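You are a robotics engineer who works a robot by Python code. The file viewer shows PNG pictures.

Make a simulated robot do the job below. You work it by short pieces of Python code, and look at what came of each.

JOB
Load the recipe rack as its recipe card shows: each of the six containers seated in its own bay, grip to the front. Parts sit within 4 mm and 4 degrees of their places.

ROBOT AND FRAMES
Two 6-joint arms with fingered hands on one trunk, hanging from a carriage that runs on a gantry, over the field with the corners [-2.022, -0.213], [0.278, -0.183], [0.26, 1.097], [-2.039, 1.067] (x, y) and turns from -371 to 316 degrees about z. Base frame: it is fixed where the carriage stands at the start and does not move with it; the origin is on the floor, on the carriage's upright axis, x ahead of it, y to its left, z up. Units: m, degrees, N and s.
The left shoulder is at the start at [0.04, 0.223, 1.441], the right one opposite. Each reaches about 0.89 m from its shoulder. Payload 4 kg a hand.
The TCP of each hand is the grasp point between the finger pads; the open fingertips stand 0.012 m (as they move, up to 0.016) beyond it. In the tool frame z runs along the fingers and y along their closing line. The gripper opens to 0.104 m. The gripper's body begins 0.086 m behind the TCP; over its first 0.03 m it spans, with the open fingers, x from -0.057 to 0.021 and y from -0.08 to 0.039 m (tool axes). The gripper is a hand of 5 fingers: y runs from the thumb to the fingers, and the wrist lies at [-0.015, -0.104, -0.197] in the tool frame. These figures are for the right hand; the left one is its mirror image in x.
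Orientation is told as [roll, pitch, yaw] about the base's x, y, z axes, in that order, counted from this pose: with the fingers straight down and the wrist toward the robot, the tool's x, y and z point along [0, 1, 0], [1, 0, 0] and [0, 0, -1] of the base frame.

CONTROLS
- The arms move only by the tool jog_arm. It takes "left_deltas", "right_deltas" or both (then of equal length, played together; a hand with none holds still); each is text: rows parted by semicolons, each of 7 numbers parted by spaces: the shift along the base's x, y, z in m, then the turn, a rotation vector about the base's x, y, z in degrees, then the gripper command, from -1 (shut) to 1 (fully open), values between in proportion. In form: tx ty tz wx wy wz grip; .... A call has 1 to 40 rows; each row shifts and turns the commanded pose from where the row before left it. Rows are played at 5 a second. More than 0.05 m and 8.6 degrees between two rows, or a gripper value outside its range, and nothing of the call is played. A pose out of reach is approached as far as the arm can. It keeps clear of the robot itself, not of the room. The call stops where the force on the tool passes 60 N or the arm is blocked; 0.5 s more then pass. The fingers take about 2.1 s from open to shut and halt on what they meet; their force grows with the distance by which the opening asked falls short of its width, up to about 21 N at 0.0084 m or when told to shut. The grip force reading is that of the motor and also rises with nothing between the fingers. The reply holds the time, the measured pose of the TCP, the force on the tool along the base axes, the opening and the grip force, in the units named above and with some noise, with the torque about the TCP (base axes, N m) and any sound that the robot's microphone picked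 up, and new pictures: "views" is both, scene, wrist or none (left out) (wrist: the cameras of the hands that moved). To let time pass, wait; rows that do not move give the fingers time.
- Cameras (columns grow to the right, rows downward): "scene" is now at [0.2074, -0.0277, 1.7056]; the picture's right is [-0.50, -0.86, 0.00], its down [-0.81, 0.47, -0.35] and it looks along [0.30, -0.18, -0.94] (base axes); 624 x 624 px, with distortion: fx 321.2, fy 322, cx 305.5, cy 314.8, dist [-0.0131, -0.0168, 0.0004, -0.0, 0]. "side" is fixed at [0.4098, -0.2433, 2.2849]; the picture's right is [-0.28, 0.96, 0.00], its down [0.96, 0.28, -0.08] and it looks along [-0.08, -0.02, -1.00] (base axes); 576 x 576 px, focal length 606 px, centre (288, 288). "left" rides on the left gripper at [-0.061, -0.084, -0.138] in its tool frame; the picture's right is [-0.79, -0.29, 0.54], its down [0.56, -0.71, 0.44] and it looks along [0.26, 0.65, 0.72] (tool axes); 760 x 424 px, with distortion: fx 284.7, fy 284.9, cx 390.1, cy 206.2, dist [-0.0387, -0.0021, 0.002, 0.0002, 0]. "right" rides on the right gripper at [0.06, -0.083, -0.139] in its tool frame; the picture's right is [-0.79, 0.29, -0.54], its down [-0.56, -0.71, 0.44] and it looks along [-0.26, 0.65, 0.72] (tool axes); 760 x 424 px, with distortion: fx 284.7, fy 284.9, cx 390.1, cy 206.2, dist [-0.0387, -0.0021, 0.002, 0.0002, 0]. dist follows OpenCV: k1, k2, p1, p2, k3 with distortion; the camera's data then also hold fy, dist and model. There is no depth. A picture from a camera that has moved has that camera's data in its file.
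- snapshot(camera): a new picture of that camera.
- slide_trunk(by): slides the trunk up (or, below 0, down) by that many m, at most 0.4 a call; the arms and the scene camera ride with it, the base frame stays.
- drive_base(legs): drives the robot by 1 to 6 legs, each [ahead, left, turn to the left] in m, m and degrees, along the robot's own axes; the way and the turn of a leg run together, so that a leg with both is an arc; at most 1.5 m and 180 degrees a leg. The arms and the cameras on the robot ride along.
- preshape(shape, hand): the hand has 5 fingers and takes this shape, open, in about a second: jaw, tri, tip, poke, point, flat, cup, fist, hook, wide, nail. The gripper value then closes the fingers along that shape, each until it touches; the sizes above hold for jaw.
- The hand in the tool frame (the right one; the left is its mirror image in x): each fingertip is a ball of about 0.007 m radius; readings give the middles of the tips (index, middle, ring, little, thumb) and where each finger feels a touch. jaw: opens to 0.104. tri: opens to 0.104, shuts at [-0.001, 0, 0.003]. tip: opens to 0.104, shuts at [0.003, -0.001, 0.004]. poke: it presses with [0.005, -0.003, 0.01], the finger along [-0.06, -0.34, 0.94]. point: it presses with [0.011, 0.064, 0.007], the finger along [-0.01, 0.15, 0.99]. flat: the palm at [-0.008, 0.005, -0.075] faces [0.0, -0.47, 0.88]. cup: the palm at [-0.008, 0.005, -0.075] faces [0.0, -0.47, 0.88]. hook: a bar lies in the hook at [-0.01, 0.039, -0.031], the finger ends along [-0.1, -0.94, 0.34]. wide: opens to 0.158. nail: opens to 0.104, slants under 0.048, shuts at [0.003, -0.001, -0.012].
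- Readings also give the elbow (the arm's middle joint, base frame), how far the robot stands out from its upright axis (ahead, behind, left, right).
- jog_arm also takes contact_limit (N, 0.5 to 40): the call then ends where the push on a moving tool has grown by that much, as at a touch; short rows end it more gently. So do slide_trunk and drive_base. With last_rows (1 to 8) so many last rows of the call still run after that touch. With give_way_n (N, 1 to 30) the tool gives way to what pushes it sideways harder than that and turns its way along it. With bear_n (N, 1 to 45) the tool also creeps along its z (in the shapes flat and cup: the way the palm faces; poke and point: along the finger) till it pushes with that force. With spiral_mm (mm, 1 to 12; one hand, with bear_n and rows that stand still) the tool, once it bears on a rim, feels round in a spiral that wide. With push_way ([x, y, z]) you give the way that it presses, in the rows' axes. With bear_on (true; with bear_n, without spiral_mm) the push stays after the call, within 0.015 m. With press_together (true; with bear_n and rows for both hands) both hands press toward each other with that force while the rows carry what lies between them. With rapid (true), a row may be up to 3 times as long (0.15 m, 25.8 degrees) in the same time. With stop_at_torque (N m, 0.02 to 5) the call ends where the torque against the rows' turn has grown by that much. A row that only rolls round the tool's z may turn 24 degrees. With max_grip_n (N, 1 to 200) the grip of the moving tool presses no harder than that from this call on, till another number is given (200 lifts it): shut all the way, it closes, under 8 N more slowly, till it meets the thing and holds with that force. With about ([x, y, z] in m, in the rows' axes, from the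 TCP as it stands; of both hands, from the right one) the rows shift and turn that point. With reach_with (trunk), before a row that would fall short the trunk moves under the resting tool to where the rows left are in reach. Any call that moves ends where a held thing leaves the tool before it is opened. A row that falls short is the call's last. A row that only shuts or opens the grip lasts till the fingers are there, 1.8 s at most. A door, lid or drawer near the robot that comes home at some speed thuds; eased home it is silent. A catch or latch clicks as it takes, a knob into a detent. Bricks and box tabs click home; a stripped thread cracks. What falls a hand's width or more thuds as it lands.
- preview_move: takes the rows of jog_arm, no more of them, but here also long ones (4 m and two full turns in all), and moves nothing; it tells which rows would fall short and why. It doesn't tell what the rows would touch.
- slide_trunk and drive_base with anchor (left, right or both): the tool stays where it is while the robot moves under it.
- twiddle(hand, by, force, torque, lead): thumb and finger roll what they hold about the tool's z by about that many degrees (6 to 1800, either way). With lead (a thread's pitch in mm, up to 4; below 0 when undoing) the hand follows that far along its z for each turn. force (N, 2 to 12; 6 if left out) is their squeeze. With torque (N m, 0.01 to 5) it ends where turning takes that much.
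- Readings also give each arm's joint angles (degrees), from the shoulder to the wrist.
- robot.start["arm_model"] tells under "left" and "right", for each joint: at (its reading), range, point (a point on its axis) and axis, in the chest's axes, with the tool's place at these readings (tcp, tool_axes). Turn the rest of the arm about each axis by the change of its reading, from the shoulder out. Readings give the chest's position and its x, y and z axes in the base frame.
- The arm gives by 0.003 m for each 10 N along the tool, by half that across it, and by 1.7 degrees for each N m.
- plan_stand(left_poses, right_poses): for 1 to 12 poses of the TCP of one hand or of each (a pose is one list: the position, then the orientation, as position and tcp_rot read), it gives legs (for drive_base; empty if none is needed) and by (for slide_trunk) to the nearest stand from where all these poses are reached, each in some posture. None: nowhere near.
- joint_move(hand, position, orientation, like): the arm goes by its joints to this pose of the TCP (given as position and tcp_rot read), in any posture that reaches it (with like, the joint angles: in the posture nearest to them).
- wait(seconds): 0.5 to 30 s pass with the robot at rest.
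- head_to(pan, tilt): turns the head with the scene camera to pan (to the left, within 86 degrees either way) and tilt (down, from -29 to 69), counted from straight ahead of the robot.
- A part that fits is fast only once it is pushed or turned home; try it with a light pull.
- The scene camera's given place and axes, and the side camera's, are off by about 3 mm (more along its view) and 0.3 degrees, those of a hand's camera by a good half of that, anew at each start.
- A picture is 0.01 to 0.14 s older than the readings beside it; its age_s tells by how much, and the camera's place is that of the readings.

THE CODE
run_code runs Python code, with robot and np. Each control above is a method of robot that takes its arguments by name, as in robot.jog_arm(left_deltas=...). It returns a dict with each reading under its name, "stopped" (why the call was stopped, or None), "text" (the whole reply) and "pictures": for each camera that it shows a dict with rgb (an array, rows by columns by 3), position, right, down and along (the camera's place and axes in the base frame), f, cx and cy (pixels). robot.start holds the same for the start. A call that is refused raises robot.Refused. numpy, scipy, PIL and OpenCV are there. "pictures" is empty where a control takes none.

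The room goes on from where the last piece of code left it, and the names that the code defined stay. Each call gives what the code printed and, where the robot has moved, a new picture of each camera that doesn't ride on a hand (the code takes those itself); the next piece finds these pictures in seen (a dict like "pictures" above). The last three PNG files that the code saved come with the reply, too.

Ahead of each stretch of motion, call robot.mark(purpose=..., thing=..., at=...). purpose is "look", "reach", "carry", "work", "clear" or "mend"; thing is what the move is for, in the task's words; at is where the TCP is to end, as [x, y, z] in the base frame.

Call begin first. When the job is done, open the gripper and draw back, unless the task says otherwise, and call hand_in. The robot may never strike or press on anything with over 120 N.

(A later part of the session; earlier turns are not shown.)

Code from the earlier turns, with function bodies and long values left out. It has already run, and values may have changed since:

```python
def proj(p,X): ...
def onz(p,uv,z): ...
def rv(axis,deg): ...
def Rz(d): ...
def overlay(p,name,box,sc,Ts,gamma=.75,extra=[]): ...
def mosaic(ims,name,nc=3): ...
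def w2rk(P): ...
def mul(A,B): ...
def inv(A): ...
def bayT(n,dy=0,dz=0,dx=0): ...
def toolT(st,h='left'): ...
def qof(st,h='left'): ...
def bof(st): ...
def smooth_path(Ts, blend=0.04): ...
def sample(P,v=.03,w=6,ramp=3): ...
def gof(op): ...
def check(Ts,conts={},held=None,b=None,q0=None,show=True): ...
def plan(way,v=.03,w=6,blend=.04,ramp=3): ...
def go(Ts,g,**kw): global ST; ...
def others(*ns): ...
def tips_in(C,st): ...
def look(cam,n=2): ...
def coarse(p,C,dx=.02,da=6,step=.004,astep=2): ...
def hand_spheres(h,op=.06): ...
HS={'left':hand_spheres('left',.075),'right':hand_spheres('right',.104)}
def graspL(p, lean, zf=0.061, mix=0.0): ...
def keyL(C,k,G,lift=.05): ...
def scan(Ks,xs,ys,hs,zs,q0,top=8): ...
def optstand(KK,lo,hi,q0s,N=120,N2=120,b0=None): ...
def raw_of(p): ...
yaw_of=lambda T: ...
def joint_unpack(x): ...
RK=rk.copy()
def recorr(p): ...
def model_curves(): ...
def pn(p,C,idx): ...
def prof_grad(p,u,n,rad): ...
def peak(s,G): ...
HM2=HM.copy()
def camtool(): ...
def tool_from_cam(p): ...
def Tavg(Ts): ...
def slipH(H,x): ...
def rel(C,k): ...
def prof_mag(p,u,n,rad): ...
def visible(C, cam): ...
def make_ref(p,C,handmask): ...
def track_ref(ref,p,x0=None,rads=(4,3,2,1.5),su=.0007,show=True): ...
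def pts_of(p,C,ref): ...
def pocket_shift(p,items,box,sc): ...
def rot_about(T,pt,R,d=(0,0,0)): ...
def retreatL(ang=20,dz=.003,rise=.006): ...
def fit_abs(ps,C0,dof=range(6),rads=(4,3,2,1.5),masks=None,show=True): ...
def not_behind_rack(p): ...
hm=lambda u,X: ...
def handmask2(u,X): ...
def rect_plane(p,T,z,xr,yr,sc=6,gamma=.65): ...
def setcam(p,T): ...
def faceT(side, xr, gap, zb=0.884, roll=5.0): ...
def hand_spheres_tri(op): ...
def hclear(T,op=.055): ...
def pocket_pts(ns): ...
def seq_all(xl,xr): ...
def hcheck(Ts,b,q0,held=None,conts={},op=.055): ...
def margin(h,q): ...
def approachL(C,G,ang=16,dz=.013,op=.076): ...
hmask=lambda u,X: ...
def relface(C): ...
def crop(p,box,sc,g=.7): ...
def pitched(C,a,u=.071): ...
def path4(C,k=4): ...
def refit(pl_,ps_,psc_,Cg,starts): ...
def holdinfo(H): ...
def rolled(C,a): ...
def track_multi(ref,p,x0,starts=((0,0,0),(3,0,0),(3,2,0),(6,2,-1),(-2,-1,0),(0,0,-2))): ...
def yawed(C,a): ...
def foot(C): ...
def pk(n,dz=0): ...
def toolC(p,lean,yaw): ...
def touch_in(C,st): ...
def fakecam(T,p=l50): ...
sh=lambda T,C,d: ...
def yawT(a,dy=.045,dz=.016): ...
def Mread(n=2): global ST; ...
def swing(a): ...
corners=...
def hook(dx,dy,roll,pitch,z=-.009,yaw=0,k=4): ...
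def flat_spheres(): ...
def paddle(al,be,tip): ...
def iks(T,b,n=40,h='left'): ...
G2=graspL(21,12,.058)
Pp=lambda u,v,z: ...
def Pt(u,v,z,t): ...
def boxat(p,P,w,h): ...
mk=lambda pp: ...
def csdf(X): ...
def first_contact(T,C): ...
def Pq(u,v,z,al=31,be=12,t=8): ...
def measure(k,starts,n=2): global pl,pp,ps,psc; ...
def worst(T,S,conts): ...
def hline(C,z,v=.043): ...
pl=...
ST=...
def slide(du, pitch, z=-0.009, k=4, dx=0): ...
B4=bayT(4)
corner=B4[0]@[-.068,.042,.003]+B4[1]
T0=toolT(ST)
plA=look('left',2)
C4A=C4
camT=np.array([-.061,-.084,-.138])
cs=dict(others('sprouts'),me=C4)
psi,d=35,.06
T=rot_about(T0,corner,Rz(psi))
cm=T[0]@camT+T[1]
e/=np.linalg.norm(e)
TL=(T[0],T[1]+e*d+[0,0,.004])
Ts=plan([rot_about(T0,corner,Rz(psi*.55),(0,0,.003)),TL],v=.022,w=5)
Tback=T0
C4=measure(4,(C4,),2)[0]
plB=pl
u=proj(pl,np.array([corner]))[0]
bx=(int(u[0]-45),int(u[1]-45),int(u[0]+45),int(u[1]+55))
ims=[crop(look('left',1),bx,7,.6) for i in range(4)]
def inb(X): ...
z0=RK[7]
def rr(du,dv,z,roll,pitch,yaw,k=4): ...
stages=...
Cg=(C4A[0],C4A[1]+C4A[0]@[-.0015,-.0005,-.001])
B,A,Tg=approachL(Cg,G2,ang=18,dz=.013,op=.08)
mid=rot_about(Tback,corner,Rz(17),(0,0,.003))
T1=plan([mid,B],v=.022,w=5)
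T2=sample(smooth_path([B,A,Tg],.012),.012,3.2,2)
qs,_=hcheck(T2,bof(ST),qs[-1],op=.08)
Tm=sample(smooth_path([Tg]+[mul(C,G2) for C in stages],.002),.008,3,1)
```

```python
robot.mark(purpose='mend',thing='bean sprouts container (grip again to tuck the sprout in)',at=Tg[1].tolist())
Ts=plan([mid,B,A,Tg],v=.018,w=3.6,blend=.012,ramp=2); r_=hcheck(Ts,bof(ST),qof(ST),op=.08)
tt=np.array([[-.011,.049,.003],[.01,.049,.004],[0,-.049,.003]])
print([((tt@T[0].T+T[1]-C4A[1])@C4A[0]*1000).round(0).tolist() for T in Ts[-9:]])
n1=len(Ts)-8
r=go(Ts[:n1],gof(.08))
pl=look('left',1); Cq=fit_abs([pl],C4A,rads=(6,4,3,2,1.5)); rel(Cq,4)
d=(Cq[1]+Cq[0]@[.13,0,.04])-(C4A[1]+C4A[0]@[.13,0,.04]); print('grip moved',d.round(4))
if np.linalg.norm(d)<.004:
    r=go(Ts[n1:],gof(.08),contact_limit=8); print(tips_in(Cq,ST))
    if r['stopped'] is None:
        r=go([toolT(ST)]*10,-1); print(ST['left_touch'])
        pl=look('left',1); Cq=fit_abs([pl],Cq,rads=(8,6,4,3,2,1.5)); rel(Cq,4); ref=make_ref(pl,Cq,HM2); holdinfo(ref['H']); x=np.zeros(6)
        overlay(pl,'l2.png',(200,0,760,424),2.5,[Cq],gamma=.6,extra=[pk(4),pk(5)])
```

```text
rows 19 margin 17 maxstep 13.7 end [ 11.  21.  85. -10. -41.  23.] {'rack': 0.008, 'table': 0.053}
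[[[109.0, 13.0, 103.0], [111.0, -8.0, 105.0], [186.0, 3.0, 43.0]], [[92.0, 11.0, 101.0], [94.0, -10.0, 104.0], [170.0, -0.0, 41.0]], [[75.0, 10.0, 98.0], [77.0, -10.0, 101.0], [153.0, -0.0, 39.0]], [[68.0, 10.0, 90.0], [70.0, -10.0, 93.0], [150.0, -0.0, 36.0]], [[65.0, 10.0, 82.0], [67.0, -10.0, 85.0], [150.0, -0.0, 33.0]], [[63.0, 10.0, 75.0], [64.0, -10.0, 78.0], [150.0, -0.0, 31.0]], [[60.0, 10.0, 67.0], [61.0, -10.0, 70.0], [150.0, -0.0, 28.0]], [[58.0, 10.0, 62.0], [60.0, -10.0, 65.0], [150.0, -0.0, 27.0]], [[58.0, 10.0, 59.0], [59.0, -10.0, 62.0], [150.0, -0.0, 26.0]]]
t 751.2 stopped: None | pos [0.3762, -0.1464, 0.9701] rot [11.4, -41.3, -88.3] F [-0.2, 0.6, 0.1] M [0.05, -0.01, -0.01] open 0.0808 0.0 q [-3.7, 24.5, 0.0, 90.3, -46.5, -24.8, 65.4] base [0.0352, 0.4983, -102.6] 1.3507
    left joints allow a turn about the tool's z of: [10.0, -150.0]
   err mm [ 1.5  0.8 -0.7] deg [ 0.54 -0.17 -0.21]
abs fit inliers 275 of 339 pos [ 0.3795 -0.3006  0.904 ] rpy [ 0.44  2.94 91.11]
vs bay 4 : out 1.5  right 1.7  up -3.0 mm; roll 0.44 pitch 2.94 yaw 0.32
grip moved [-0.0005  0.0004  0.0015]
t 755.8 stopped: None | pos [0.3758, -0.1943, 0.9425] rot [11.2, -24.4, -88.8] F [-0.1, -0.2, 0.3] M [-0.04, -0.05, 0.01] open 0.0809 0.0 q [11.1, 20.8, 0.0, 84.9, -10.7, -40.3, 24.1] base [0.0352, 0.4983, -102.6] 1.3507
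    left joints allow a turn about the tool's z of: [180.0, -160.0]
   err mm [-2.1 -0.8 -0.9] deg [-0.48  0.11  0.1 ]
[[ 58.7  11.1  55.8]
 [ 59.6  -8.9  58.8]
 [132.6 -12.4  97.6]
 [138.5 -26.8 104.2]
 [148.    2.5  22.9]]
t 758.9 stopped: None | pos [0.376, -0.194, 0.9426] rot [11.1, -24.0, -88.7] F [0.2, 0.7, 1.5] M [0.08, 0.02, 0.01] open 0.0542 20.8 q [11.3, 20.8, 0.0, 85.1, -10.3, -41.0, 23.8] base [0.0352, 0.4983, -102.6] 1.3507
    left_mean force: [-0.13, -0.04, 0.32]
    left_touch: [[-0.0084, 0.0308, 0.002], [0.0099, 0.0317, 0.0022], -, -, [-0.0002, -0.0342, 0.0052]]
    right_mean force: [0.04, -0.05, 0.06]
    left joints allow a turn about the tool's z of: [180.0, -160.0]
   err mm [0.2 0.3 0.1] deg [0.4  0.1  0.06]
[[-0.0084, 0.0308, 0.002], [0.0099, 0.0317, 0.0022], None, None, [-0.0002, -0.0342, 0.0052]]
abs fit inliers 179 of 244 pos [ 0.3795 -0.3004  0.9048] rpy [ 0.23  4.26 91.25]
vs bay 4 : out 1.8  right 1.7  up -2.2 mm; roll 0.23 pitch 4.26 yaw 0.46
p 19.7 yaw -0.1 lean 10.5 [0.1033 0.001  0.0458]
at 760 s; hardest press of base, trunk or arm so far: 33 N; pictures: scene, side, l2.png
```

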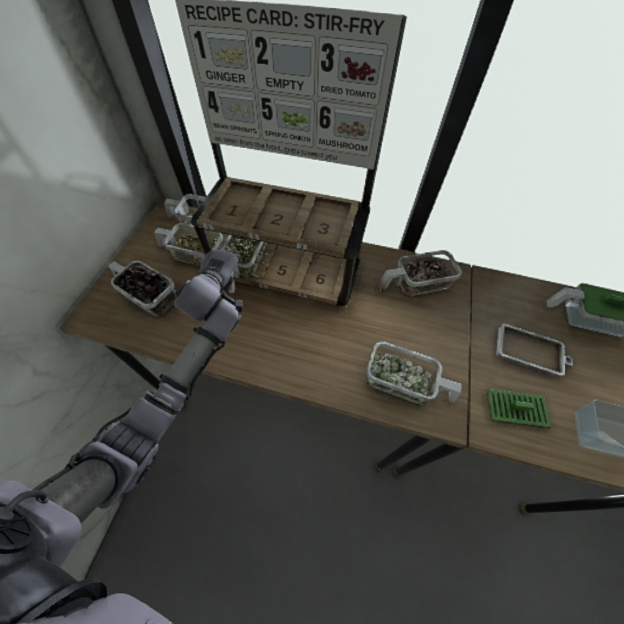

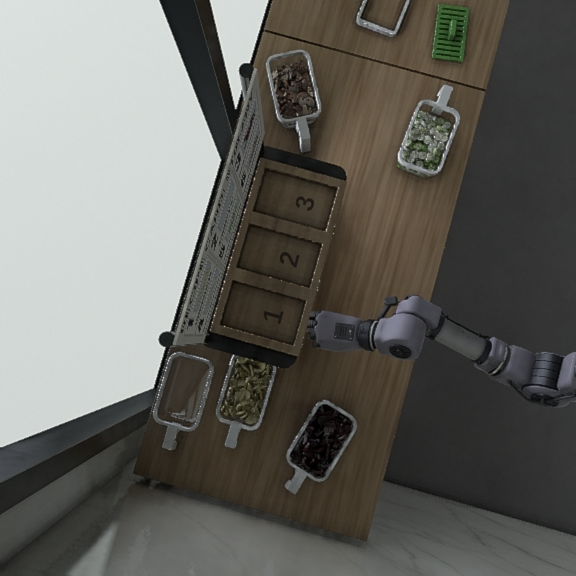

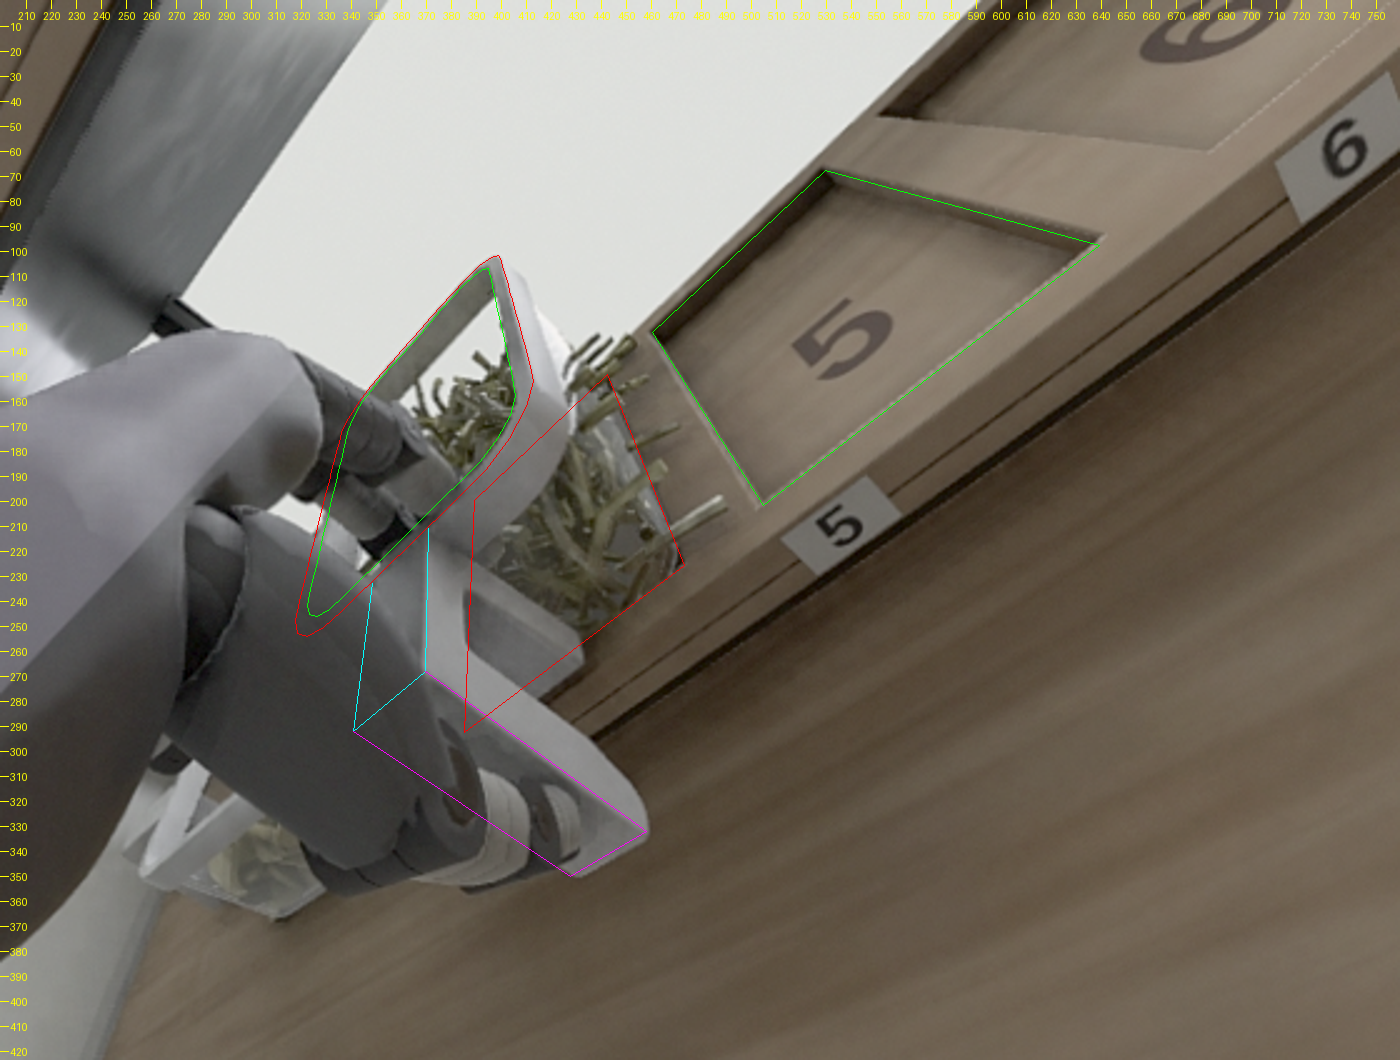

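```python
H=mul(inv(Cq),toolT(ST)); zb=.0015
way=[mul(C,H) for C in (rr(.002,0,.009,0,.5,0),rr(.015,-.024,.006+zb,-5,-1.5,4),rr(.015,-.024,-.0085+zb,-7.5,-5,4))]
Ts=plan(way,v=.008,w=2.2,blend=.005,ramp=2); r_=hcheck(Ts,bof(ST),qof(ST),conts=others('sprouts'))
def trk(k=4,box=(380,90,540,250),sc=7):
    global pl,Cq,x,H
    pl=look('left',1); Cq,x,ql=track_multi(ref,pl,x); rel(Cq,k); print(corners(Cq,k)); H=mul(inv(Cq),toolT(ST)); holdinfo(H)
    overlay(pl,'l2.png',box,sc,[Cq],gamma=.6,extra=[pk(k),foot(Cq)])
if r_ and r_[1]['rack']>.005:
    robot.mark(purpose='mend',thing='bean sprouts container (tuck the sprout into the pocket)',at=way[-1][1].tolist())
    r=go(Ts,-1); trk(); crop(pl,(400,100,500,200),11,.6).save('l.png')
```

```text
rows 9 margin 34 maxstep 3.5 end [ 17.  19.  86. -13. -58.  15.] {'rack': 0.013, 'table': 0.06, 'ginger': 0.079}
t 762.6 stopped: None | pos [0.385, -0.1865, 0.9661] rot [19.4, -14.7, -88.1] F [0.0, -0.3, -1.5] M [0.15, 0.02, 0.03] open 0.0529 20.7 q [16.6, 19.1, 0.0, 86.7, -12.7, -57.5, 15.3] base [0.0352, 0.4983, -102.6] 1.3507
    left_touch: [[-0.0083, 0.0305, 0.0023], [0.0103, 0.0308, 0.0025], -, -, [0.0013, -0.0348, 0.0044]]
    left joints allow a turn about the tool's z of: [130.0, -130.0]
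   err mm [0.6 0.5 1.4] deg [-0.12 -0.33 -0.16]
track: inliers 197 of 209 slip mm [ 0.7 -0.8 -0.6] deg [ 1.35  0.66 -1.67]
vs bay 4 : out 17.2  right -17.4  up 4.1 mm; roll -6.41 pitch -4.26 yaw 2.07
[[81.8, 23.8, 4.7], [-49.7, 19.0, -5.1], [84.0, -53.7, 13.4], [-47.5, -58.5, 3.6]]
p 18.9 yaw -1.2 lean 12.0 [0.1026 0.003  0.0481]
at 763 s; hardest press of base, trunk or arm so far: 33 N; pictures: scene, side, l2.png, l.png
```

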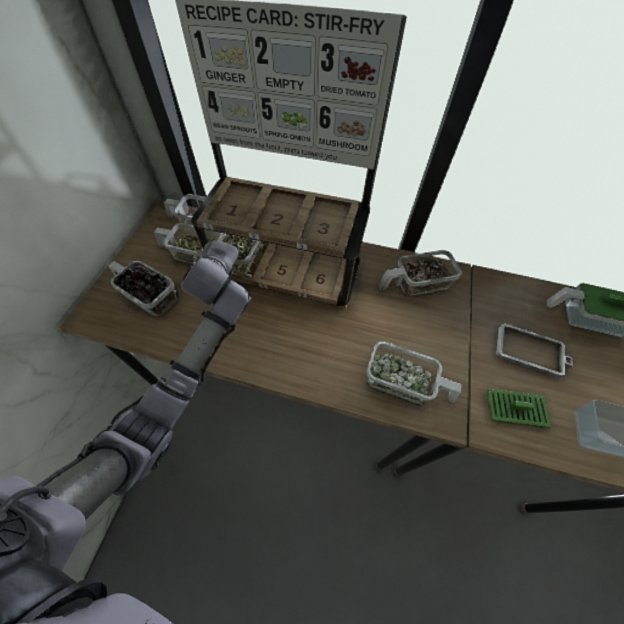

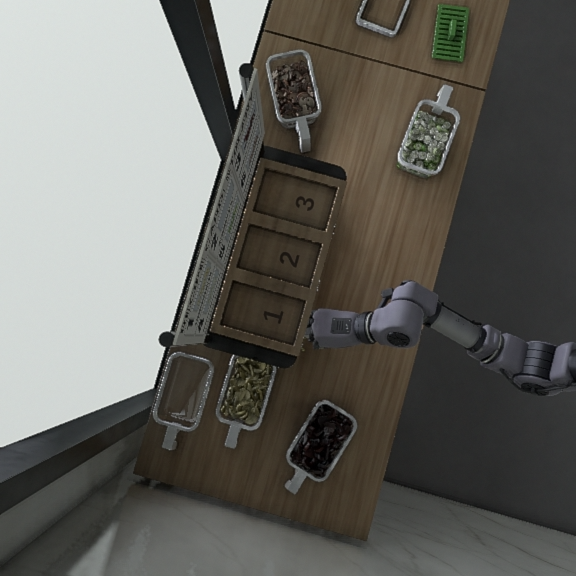

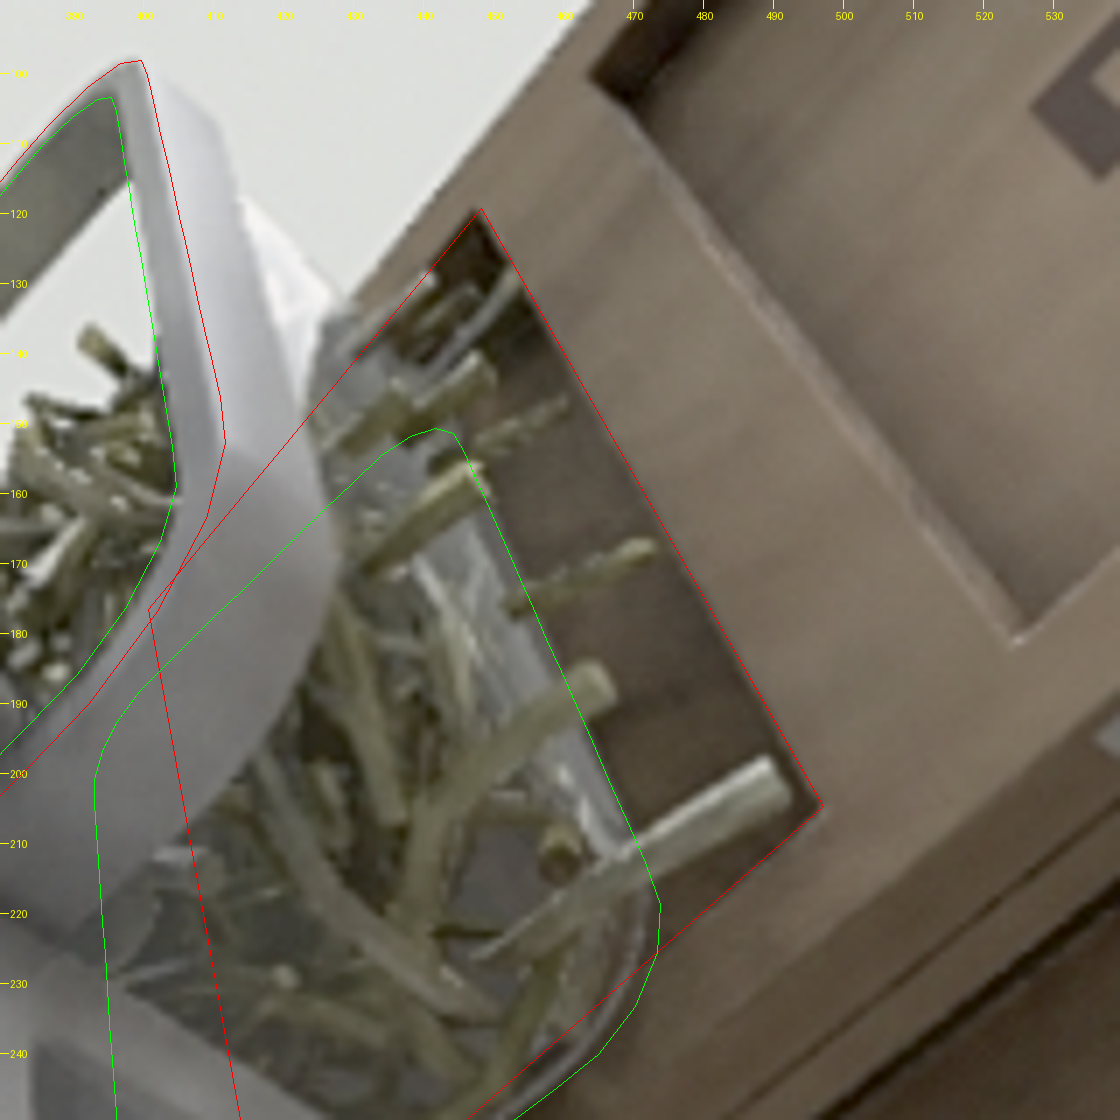

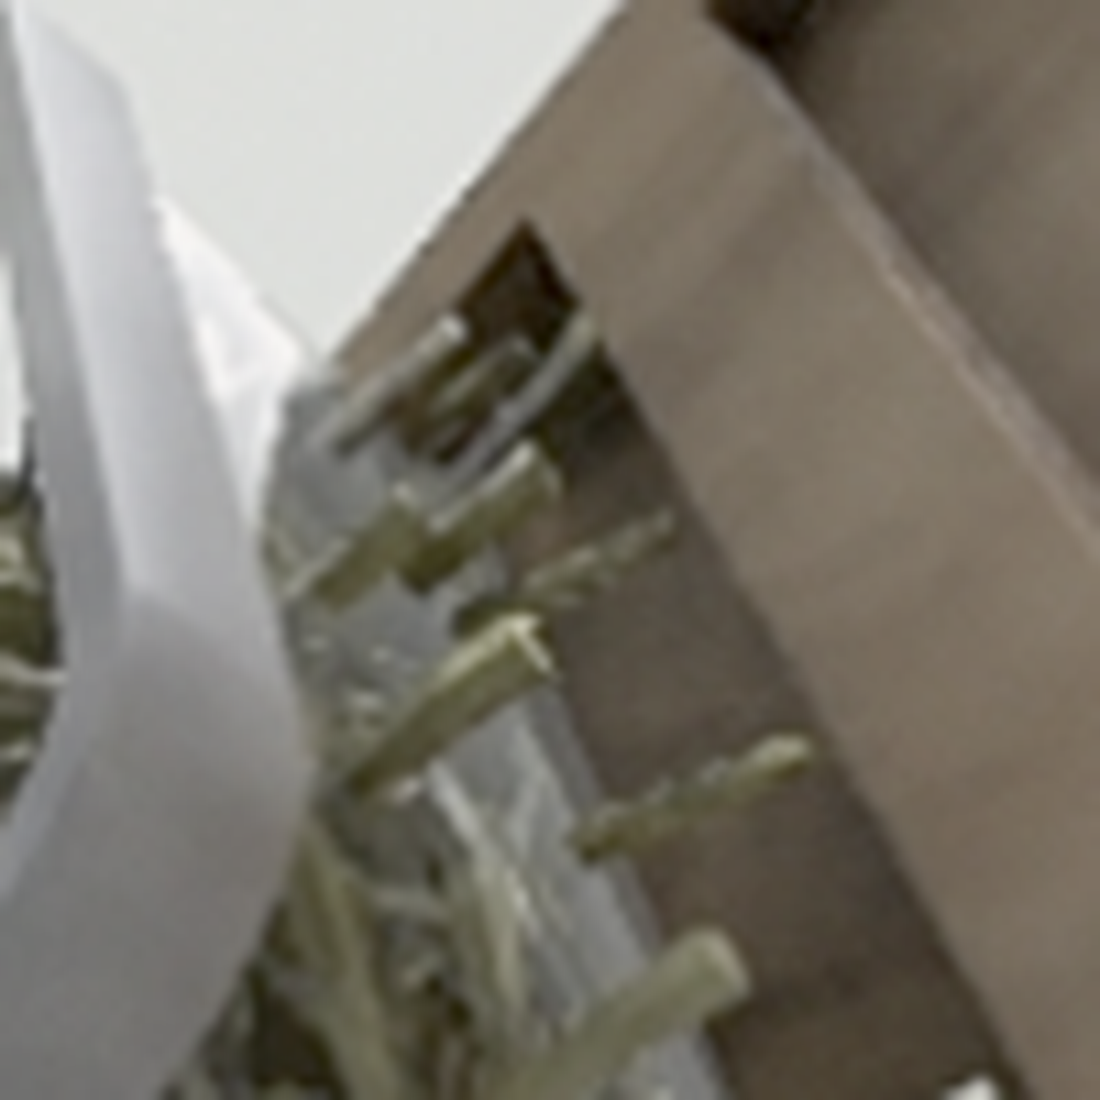

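```python
way=[mul(C,H) for C in (rr(.015,-.017,-.0085,-7.5,-5.3,1.5),rr(.014,.004,-.009,-6,-5.2,-1))]
Ts=plan(way,v=.003,w=1,blend=.003,ramp=1); r_=hcheck(Ts,bof(ST),qof(ST),conts=others('sprouts'))
if r_ and r_[1]['rack']>.005:
    r=go(Ts,-1); trk(); crop(pl,(400,100,500,200),11,.6).save('l.png')
```

```text
rows 7 margin 41 maxstep 1.2 end [ 18.  18.  86. -11. -58.  11.] {'rack': 0.009}
t 769.4 stopped: None | pos [0.3716, -0.1924, 0.9639] rot [18.6, -13.6, -90.7] F [-0.3, -0.8, -2.1] M [0.2, 0.01, 0.01] open 0.0493 20.8 q [18.0, 18.1, 0.0, 86.2, -10.0, -57.9, 11.5] base [0.0352, 0.4983, -102.6] 1.3507
    left_touch: [[-0.0082, 0.0284, 0.0033], [0.0096, 0.0307, 0.0042], -, -, [0.0018, -0.0321, 0.0045]]
    left joints allow a turn about the tool's z of: [120.0, -130.0]
   err mm [ 1.4 -0.8 -0.8] deg [0.17 0.35 0.24]
track: inliers 120 of 209 slip mm [-0.1 -0.1 -4.1] deg [3.5  2.03 1.79]
vs bay 4 : out 9.8  right -1.3  up 0.5 mm; roll -3.90 pitch -3.81 yaw 2.52
[[74.0, 40.5, 2.3], [-57.6, 34.7, -6.5], [77.1, -37.3, 7.6], [-54.5, -43.1, -1.2]]
p 17.6 yaw 2.9 lean 14.1 [0.1039 0.0016 0.0498]
at 770 s; hardest press of base, trunk or arm so far: 33 N; pictures: scene, side, l2.png, l.png
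```

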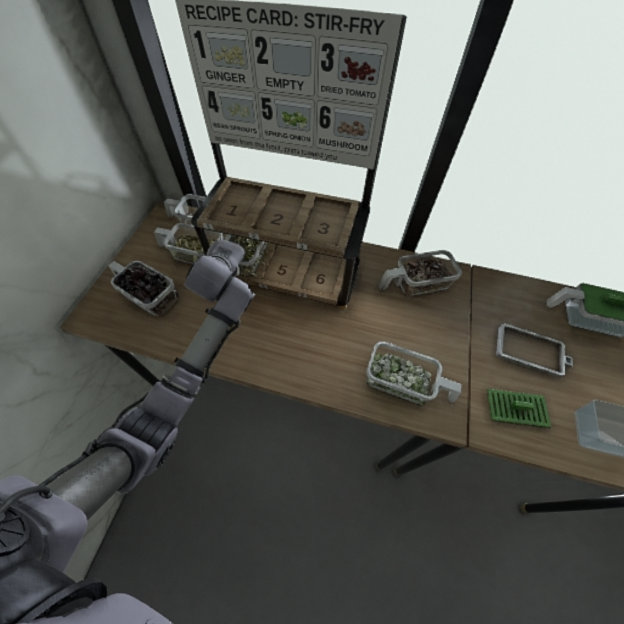

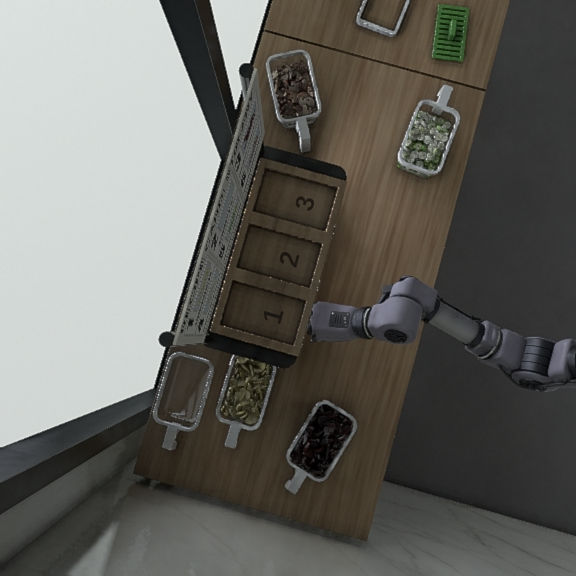

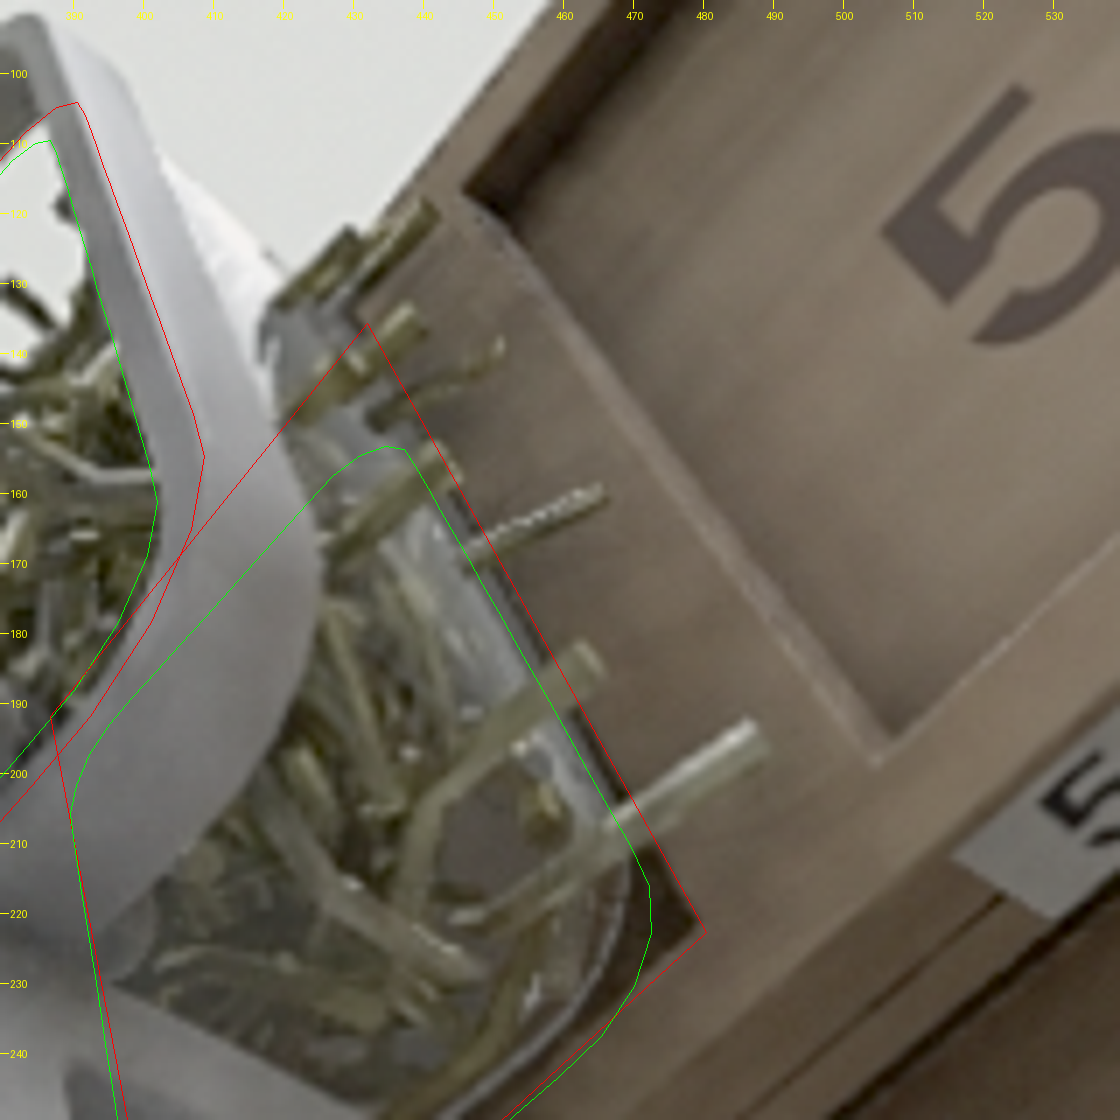

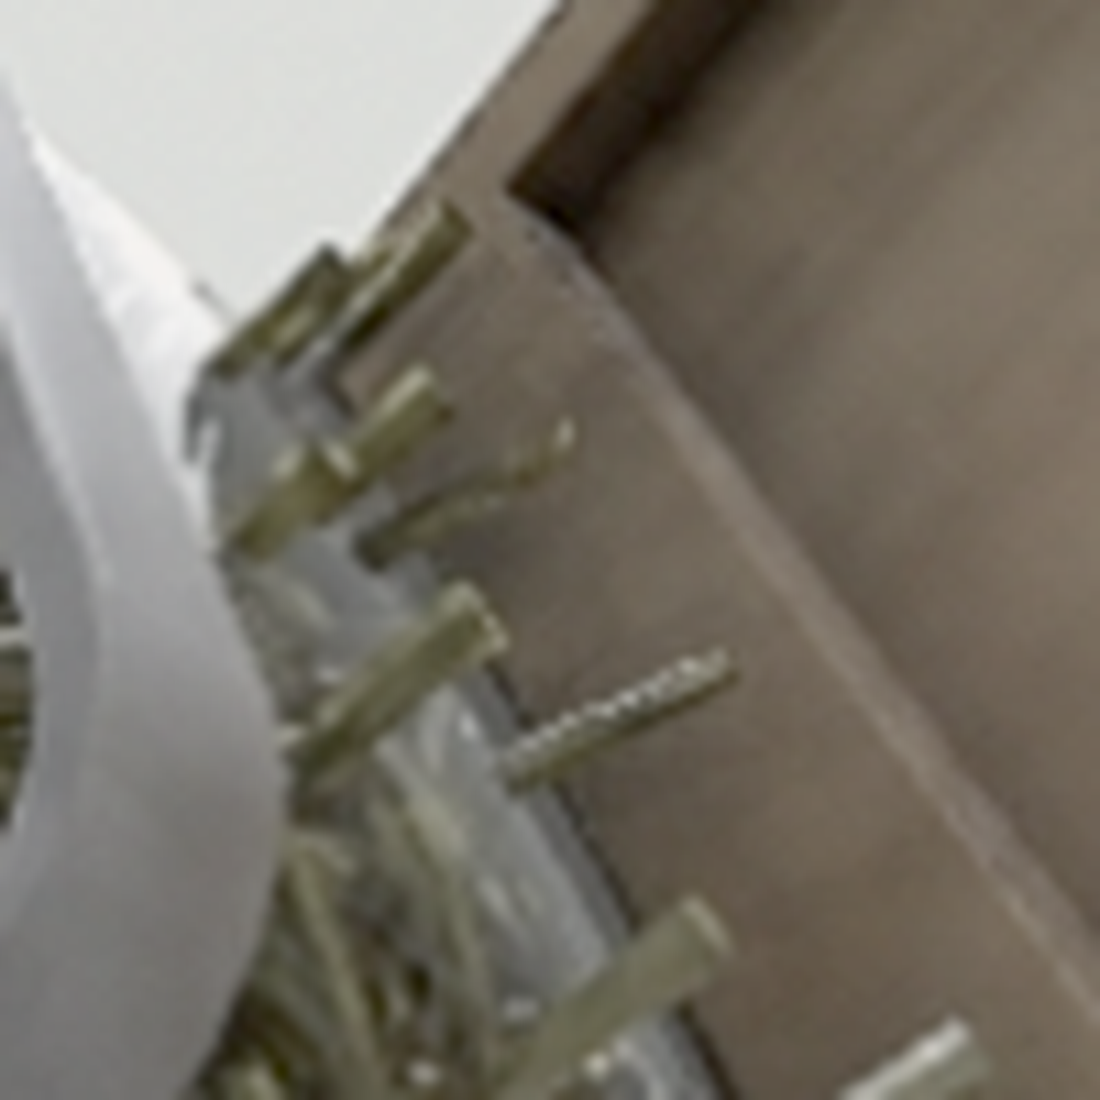

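```python
pl=look('left',1); ps=look('side',1); psc=look('scene',1)
Cq=refit(pl,ps,psc,Cq,[(0,0,0),(0,3,0),(0,5,0),(2,4,1),(-2,4,0),(0,7,0)]); rel(Cq,4); print(corners(Cq,4)); H=mul(inv(Cq),toolT(ST)); holdinfo(H)
overlay(pl,'l2.png',(280,60,560,380),4,[Cq],gamma=.6,extra=[pk(4),foot(Cq)])
```

```text
120 [ 0.3826 -0.2938  0.9074] [-3.9 -3.  93.3]
158 [ 0.3772 -0.2965  0.9149] [-3.8  1.3 90.3]
158 [ 0.3772 -0.2964  0.9149] [-3.9  1.3 90.3]
93 [ 0.3807 -0.2962  0.9153] [-1.7  1.6 92.9]
157 [ 0.3772 -0.2965  0.9149] [-3.8  1.3 90.3]
100 [ 0.3837 -0.2958  0.9155] [-3.6  1.5 93.4]
vs bay 4 : out 5.7  right 3.9  up 7.9 mm; roll -3.85 pitch 1.27 yaw -0.52
[[72.0, 42.2, 3.8], [-60.0, 43.4, 6.8], [71.4, -35.6, 9.1], [-60.6, -34.4, 12.0]]
p 12.4 yaw 0.1 lean 14.3 [0.103  0.0017 0.0515]
at 776 s; hardest press of base, trunk or arm so far: 33 N; pictures: l2.png
```

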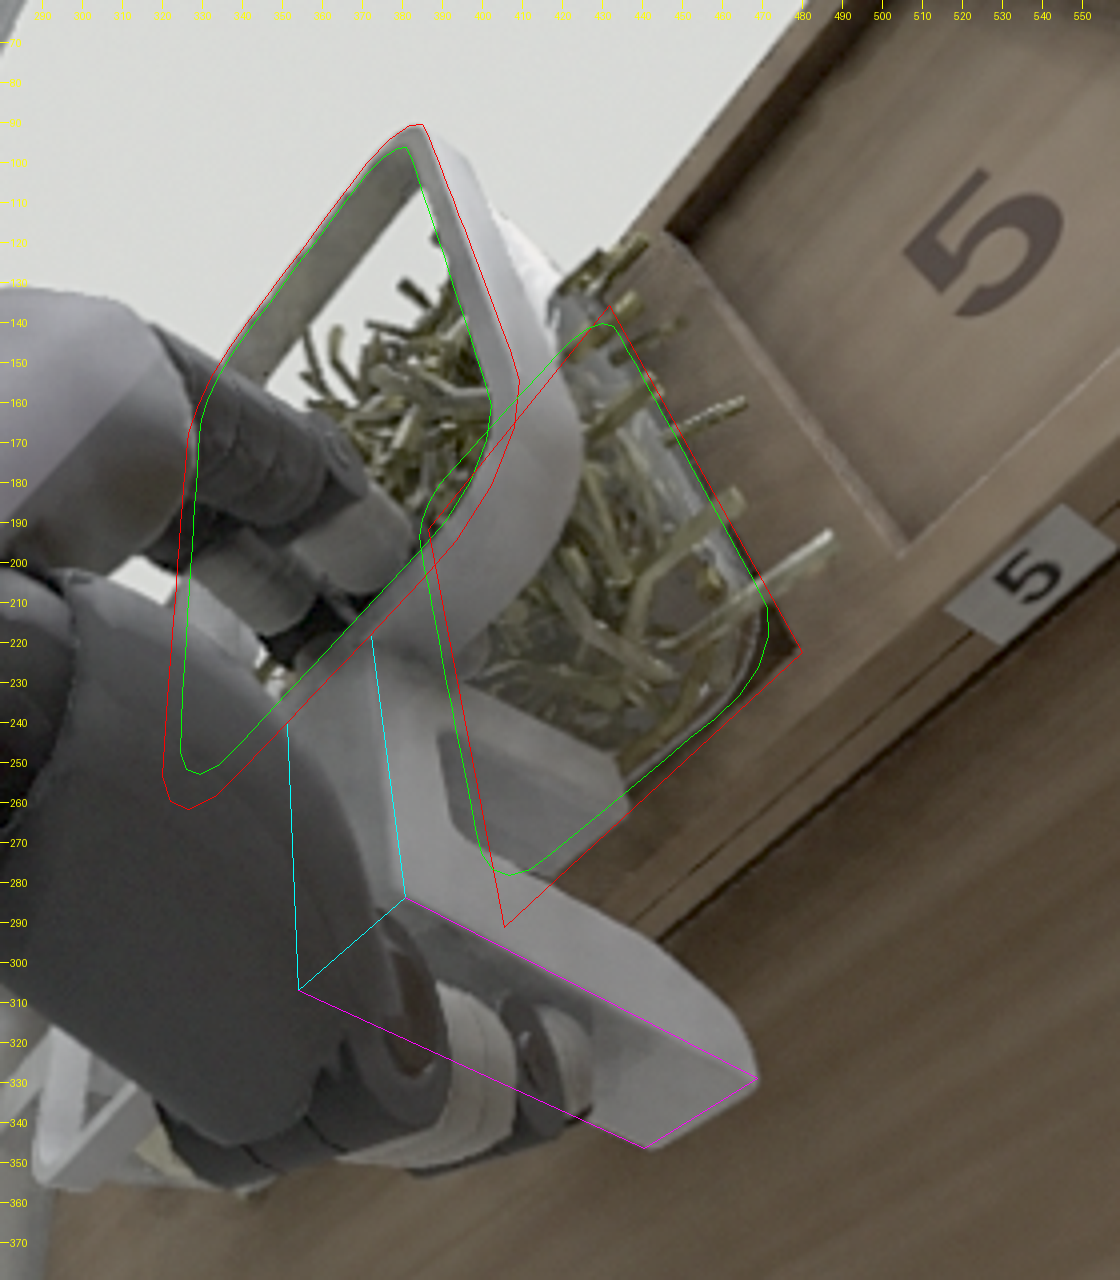

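```python
pl=look('left',1); Cq=fit_abs([pl],Cq,rads=(6,4,3,2,1.5)); ref=make_ref(pl,Cq,HM2); x=np.zeros(6); H=mul(inv(Cq),toolT(ST)); rel(Cq,4); holdinfo(H)
def fl(du,dv,z,roll,pitch,yaw,k=4):
    B=bayT(k); pt=np.array([.066,-.039,0]); R=Rz(yaw)@B[0]@rv([0,1,0],pitch)@rv([1,0,0],roll)
    return R,B[0]@(pt+[du,dv,z])+B[1]-R@pt
Cs=[fl(.0005,.001,.005,1,1,0),fl(0,.0005,-.003,3.5,1,.3),fl(0,-.0015,-.007,3.5,.8,1)]
for C in Cs: print(corners(C,4))
Ts=plan([mul(C,H) for C in Cs],v=.0035,w=1.5,blend=.002,ramp=1); r_=hcheck(Ts,bof(ST),qof(ST),conts=others('sprouts'))
if r_ and r_[1]['rack']>0:
    robot.mark(purpose='carry',thing='bean sprouts container',at=Ts[-1][1].tolist())
    r=go(Ts,-1,contact_limit=6); trk(box=(280,60,560,380),sc=4)
```

```text
abs fit inliers 166 of 241 pos [ 0.3768 -0.2958  0.9153] rpy [-3.92  0.88 90.27]
vs bay 4 : out 6.4  right 4.3  up 8.3 mm; roll -3.92 pitch 0.88 yaw -0.52
p 12.8 yaw 0.1 lean 14.2 [0.1027 0.0013 0.0504]
[[66.5, 40.0, 6.4], [-65.5, 40.0, 8.7], [66.5, -38.0, 5.0], [-65.5, -38.0, 7.3]]
[[65.7, 39.4, 1.8], [-66.3, 38.7, 4.1], [66.0, -38.5, -3.0], [-66.0, -39.2, -0.7]]
[[64.7, 37.3, -2.2], [-67.3, 35.0, -0.4], [66.0, -40.5, -7.0], [-66.0, -42.8, -5.2]]
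rows 8 margin 41 maxstep 1.7 end [ 18.  21.  84.  -2. -56.  15.] {'rack': 0.009, 'table': 0.072, 'ginger': 0.073}
t 782.2 stopped: None | pos [0.3802, -0.1981, 0.953] rot [11.0, -14.0, -87.9] F [-1.1, -0.4, -1.6] M [0.13, 0.0, 0.01] open 0.0489 21.0 q [18.0, 21.6, 0.0, 84.1, -1.8, -55.1, 15.2] base [0.0352, 0.4984, -102.6] 1.3507
    left_touch: [[-0.0078, 0.0283, 0.0041], [0.01, 0.0286, 0.0037], -, -, [0.0018, -0.0316, 0.0045]]
    left joints allow a turn about the tool's z of: [110.0, -120.0]
   err mm [-2.3  1.2  0.8] deg [-0.46 -0.05 -0.4 ]
track: inliers 199 of 211 slip mm [ 0.3  0.  -0.3] deg [-0.62  0.42  0.14]
vs bay 4 : out 0.6  right -0.7  up -2.9 mm; roll 2.96 pitch 1.50 yaw 0.67
[[66.2, 39.0, -2.6], [-65.7, 37.5, 0.9], [67.0, -38.9, -6.6], [-64.9, -40.4, -3.2]]
p 12.5 yaw 0.0 lean 13.7 [0.1021 0.0017 0.0515]
at 783 s; hardest press of base, trunk or arm so far: 33 N; pictures: scene, side, l2.png
```

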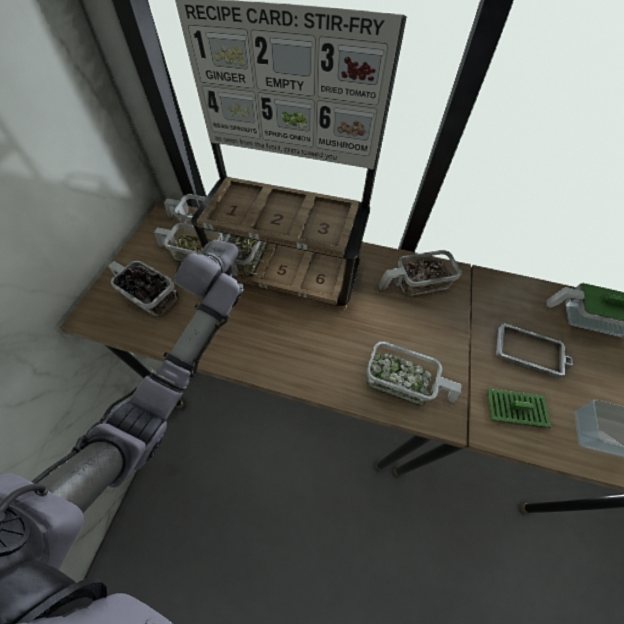

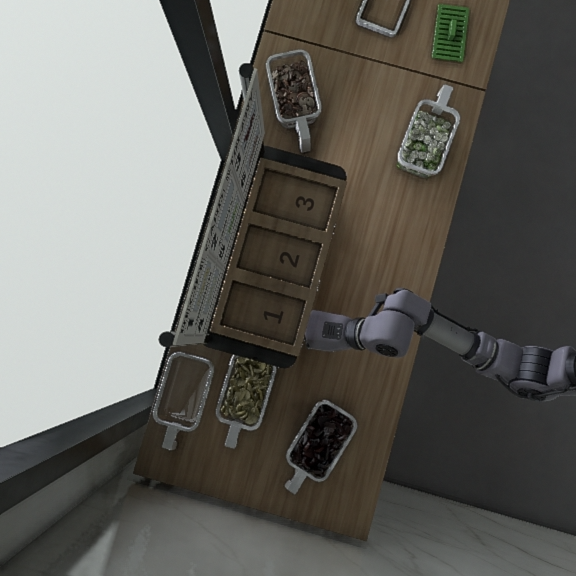

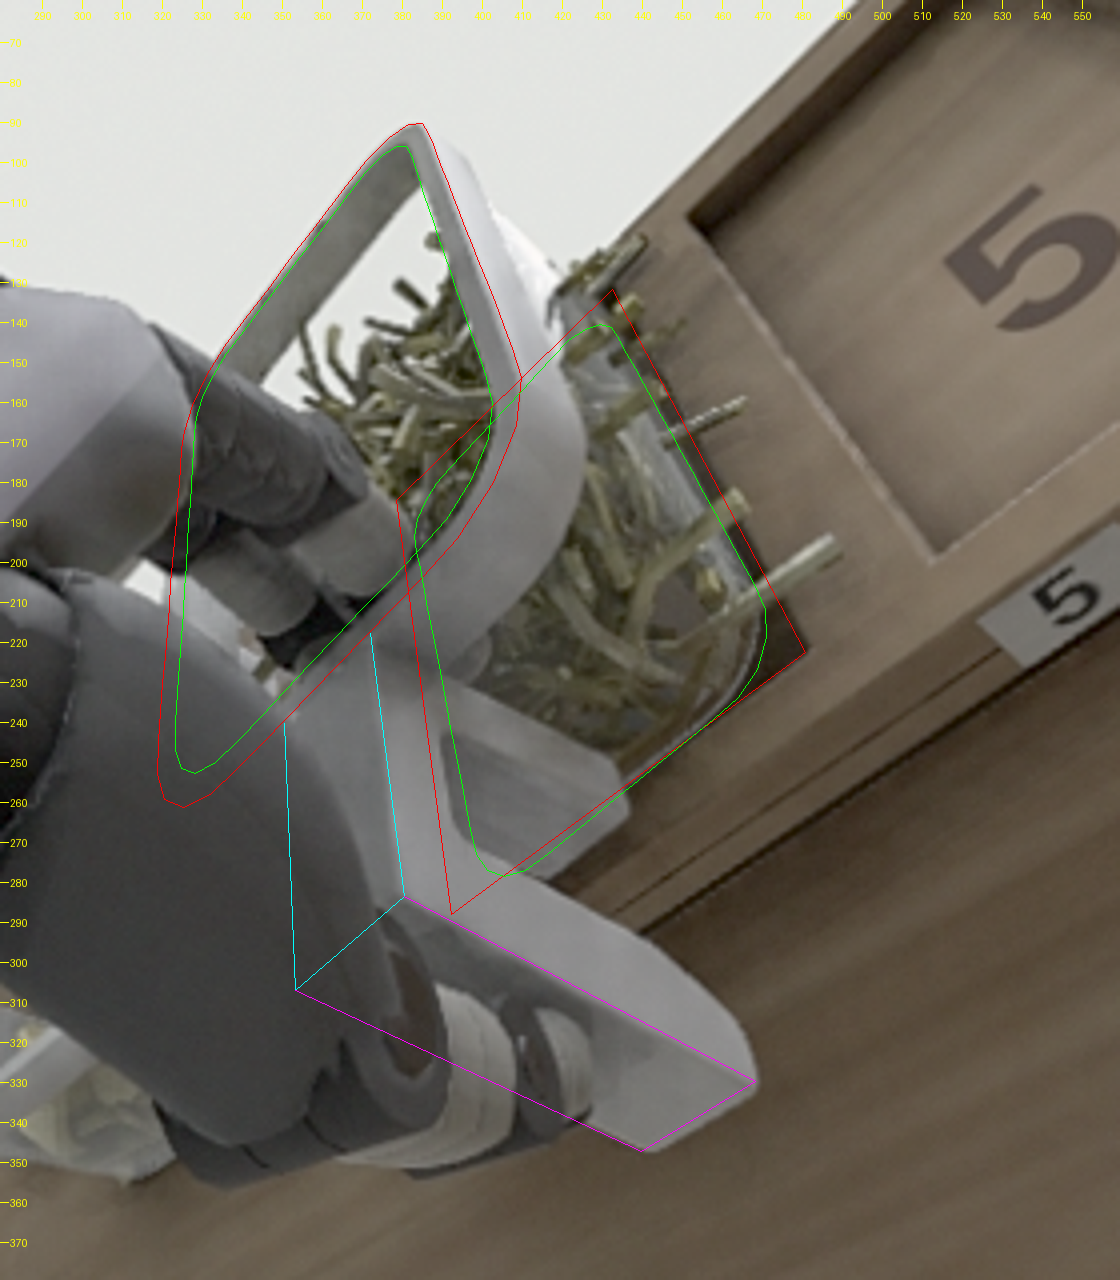

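```python
robot.mark(purpose='clear',thing='bean sprouts container',at=retreatL(ang=26,dz=.003,rise=.008)[1][1].tolist())
r=go([toolT(ST)]*4,gof(.074)); print(tips_in(Cq,ST))
A_,B_=retreatL(ang=26,dz=.002,rise=.008); A_=sh(A_,bayT(4),[.004,0,0])
Ts=plan([A_,B_],v=.012,w=3.2,blend=.008,ramp=2); r_=hcheck(Ts,bof(ST),qof(ST),op=.074)
tt=np.array(ST['left_fingertips'])[[0,4]]
print([((tt@T[0].T+T[1]-Cq[1])@Cq[0]*1000).round(0).tolist() for T in Ts])
if r_[1]['rack']>.003 and np.abs(np.diff(r_[0],axis=0)).max()<15:
    r=go(Ts,gof(.074))
    res=measure(4,(Cq,bayT(4,0,-.008)),2); C4=res[0]
    overlay(pl,'l2.png',(360,120,560,340),5,[C4],gamma=.6,extra=[pk(4),pk(5),foot(C4)])
```

```text
t 785.3 stopped: None | pos [0.3823, -0.2006, 0.9524] rot [11.0, -13.8, -87.7] F [-0.2, 0.1, 0.1] M [-0.02, -0.02, -0.01] open 0.0763 0.0 q [18.3, 21.5, 0.0, 83.7, -1.9, -55.4, 15.2] base [0.0352, 0.4983, -102.6] 1.3507
    left_mean force: [-0.32, 0.17, -0.21]
    right_mean force: [0.09, -0.03, -0.2]
    left joints allow a turn about the tool's z of: [110.0, -120.0]
   err mm [ 2.1 -2.5 -0.6] deg [0.2  0.01 0.2 ]
[[ 55.6   8.4  54.2]
 [ 56.4 -11.6  58.7]
 [118.7 -11.9 109. ]
 [124.8 -25.6 116.5]
 [143.9   0.6  37.9]]
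rows 13 margin 20 maxstep 9.8 end [ -3.  25.  93. -37. -28.  57.] {'rack': 0.017, 'table': 0.07}
[[[56.0, 8.0, 56.0], [144.0, 1.0, 38.0]], [[58.0, 9.0, 59.0], [145.0, 1.0, 38.0]], [[60.0, 9.0, 64.0], [146.0, 1.0, 38.0]], [[62.0, 9.0, 69.0], [146.0, 1.0, 38.0]], [[64.0, 9.0, 74.0], [147.0, 1.0, 38.0]], [[67.0, 9.0, 78.0], [147.0, 1.0, 39.0]], [[70.0, 10.0, 83.0], [148.0, 1.0, 39.0]], [[72.0, 10.0, 88.0], [148.0, 1.0, 39.0]], [[77.0, 10.0, 93.0], [149.0, 1.0, 40.0]], [[88.0, 10.0, 96.0], [160.0, 1.0, 43.0]], [[100.0, 10.0, 99.0], [172.0, 1.0, 46.0]], [[108.0, 10.0, 101.0], [180.0, 1.0, 48.0]], [[112.0, 10.0, 102.0], [184.0, 1.0, 49.0]]]
t 788.6 stopped: None | pos [0.3813, -0.1491, 0.9811] rot [10.2, -40.0, -87.6] F [-0.1, -0.4, -0.4] M [0.01, 0.0, -0.04] open 0.0763 0.2 q [-3.3, 25.5, 0.0, 93.2, -37.5, -27.7, 57.9] base [0.0352, 0.4983, -102.6] 1.3507
    left joints allow a turn about the tool's z of: [180.0, -150.0]
   err mm [-0.3  0.9  0.9] deg [-0.21 -0.06 -0.26]
abs fit inliers 453 of 596 pos [ 0.3817 -0.2988  0.9025] rpy [ 0.46  2.73 90.94]
vs bay 4 : out 3.3  right -0.6  up -4.5 mm; roll 0.46 pitch 2.73 yaw 0.15
[[69.2, 38.6, -7.3], [-62.7, 38.3, -1.1], [69.4, -39.4, -8.0], [-62.5, -39.7, -1.7]]
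abs fit inliers 452 of 587 pos [ 0.382  -0.2995  0.9023] rpy [ 0.34  2.77 90.86]
vs bay 4 : out 2.6  right -0.8  up -4.7 mm; roll 0.34 pitch 2.77 yaw 0.07
[[68.5, 38.2, -7.6], [-63.4, 38.1, -1.2], [68.5, -39.8, -8.1], [-63.3, -39.9, -1.7]]
at 792 s; hardest press of base, trunk or arm so far: 33 N; pictures: scene, side, l2.png
```

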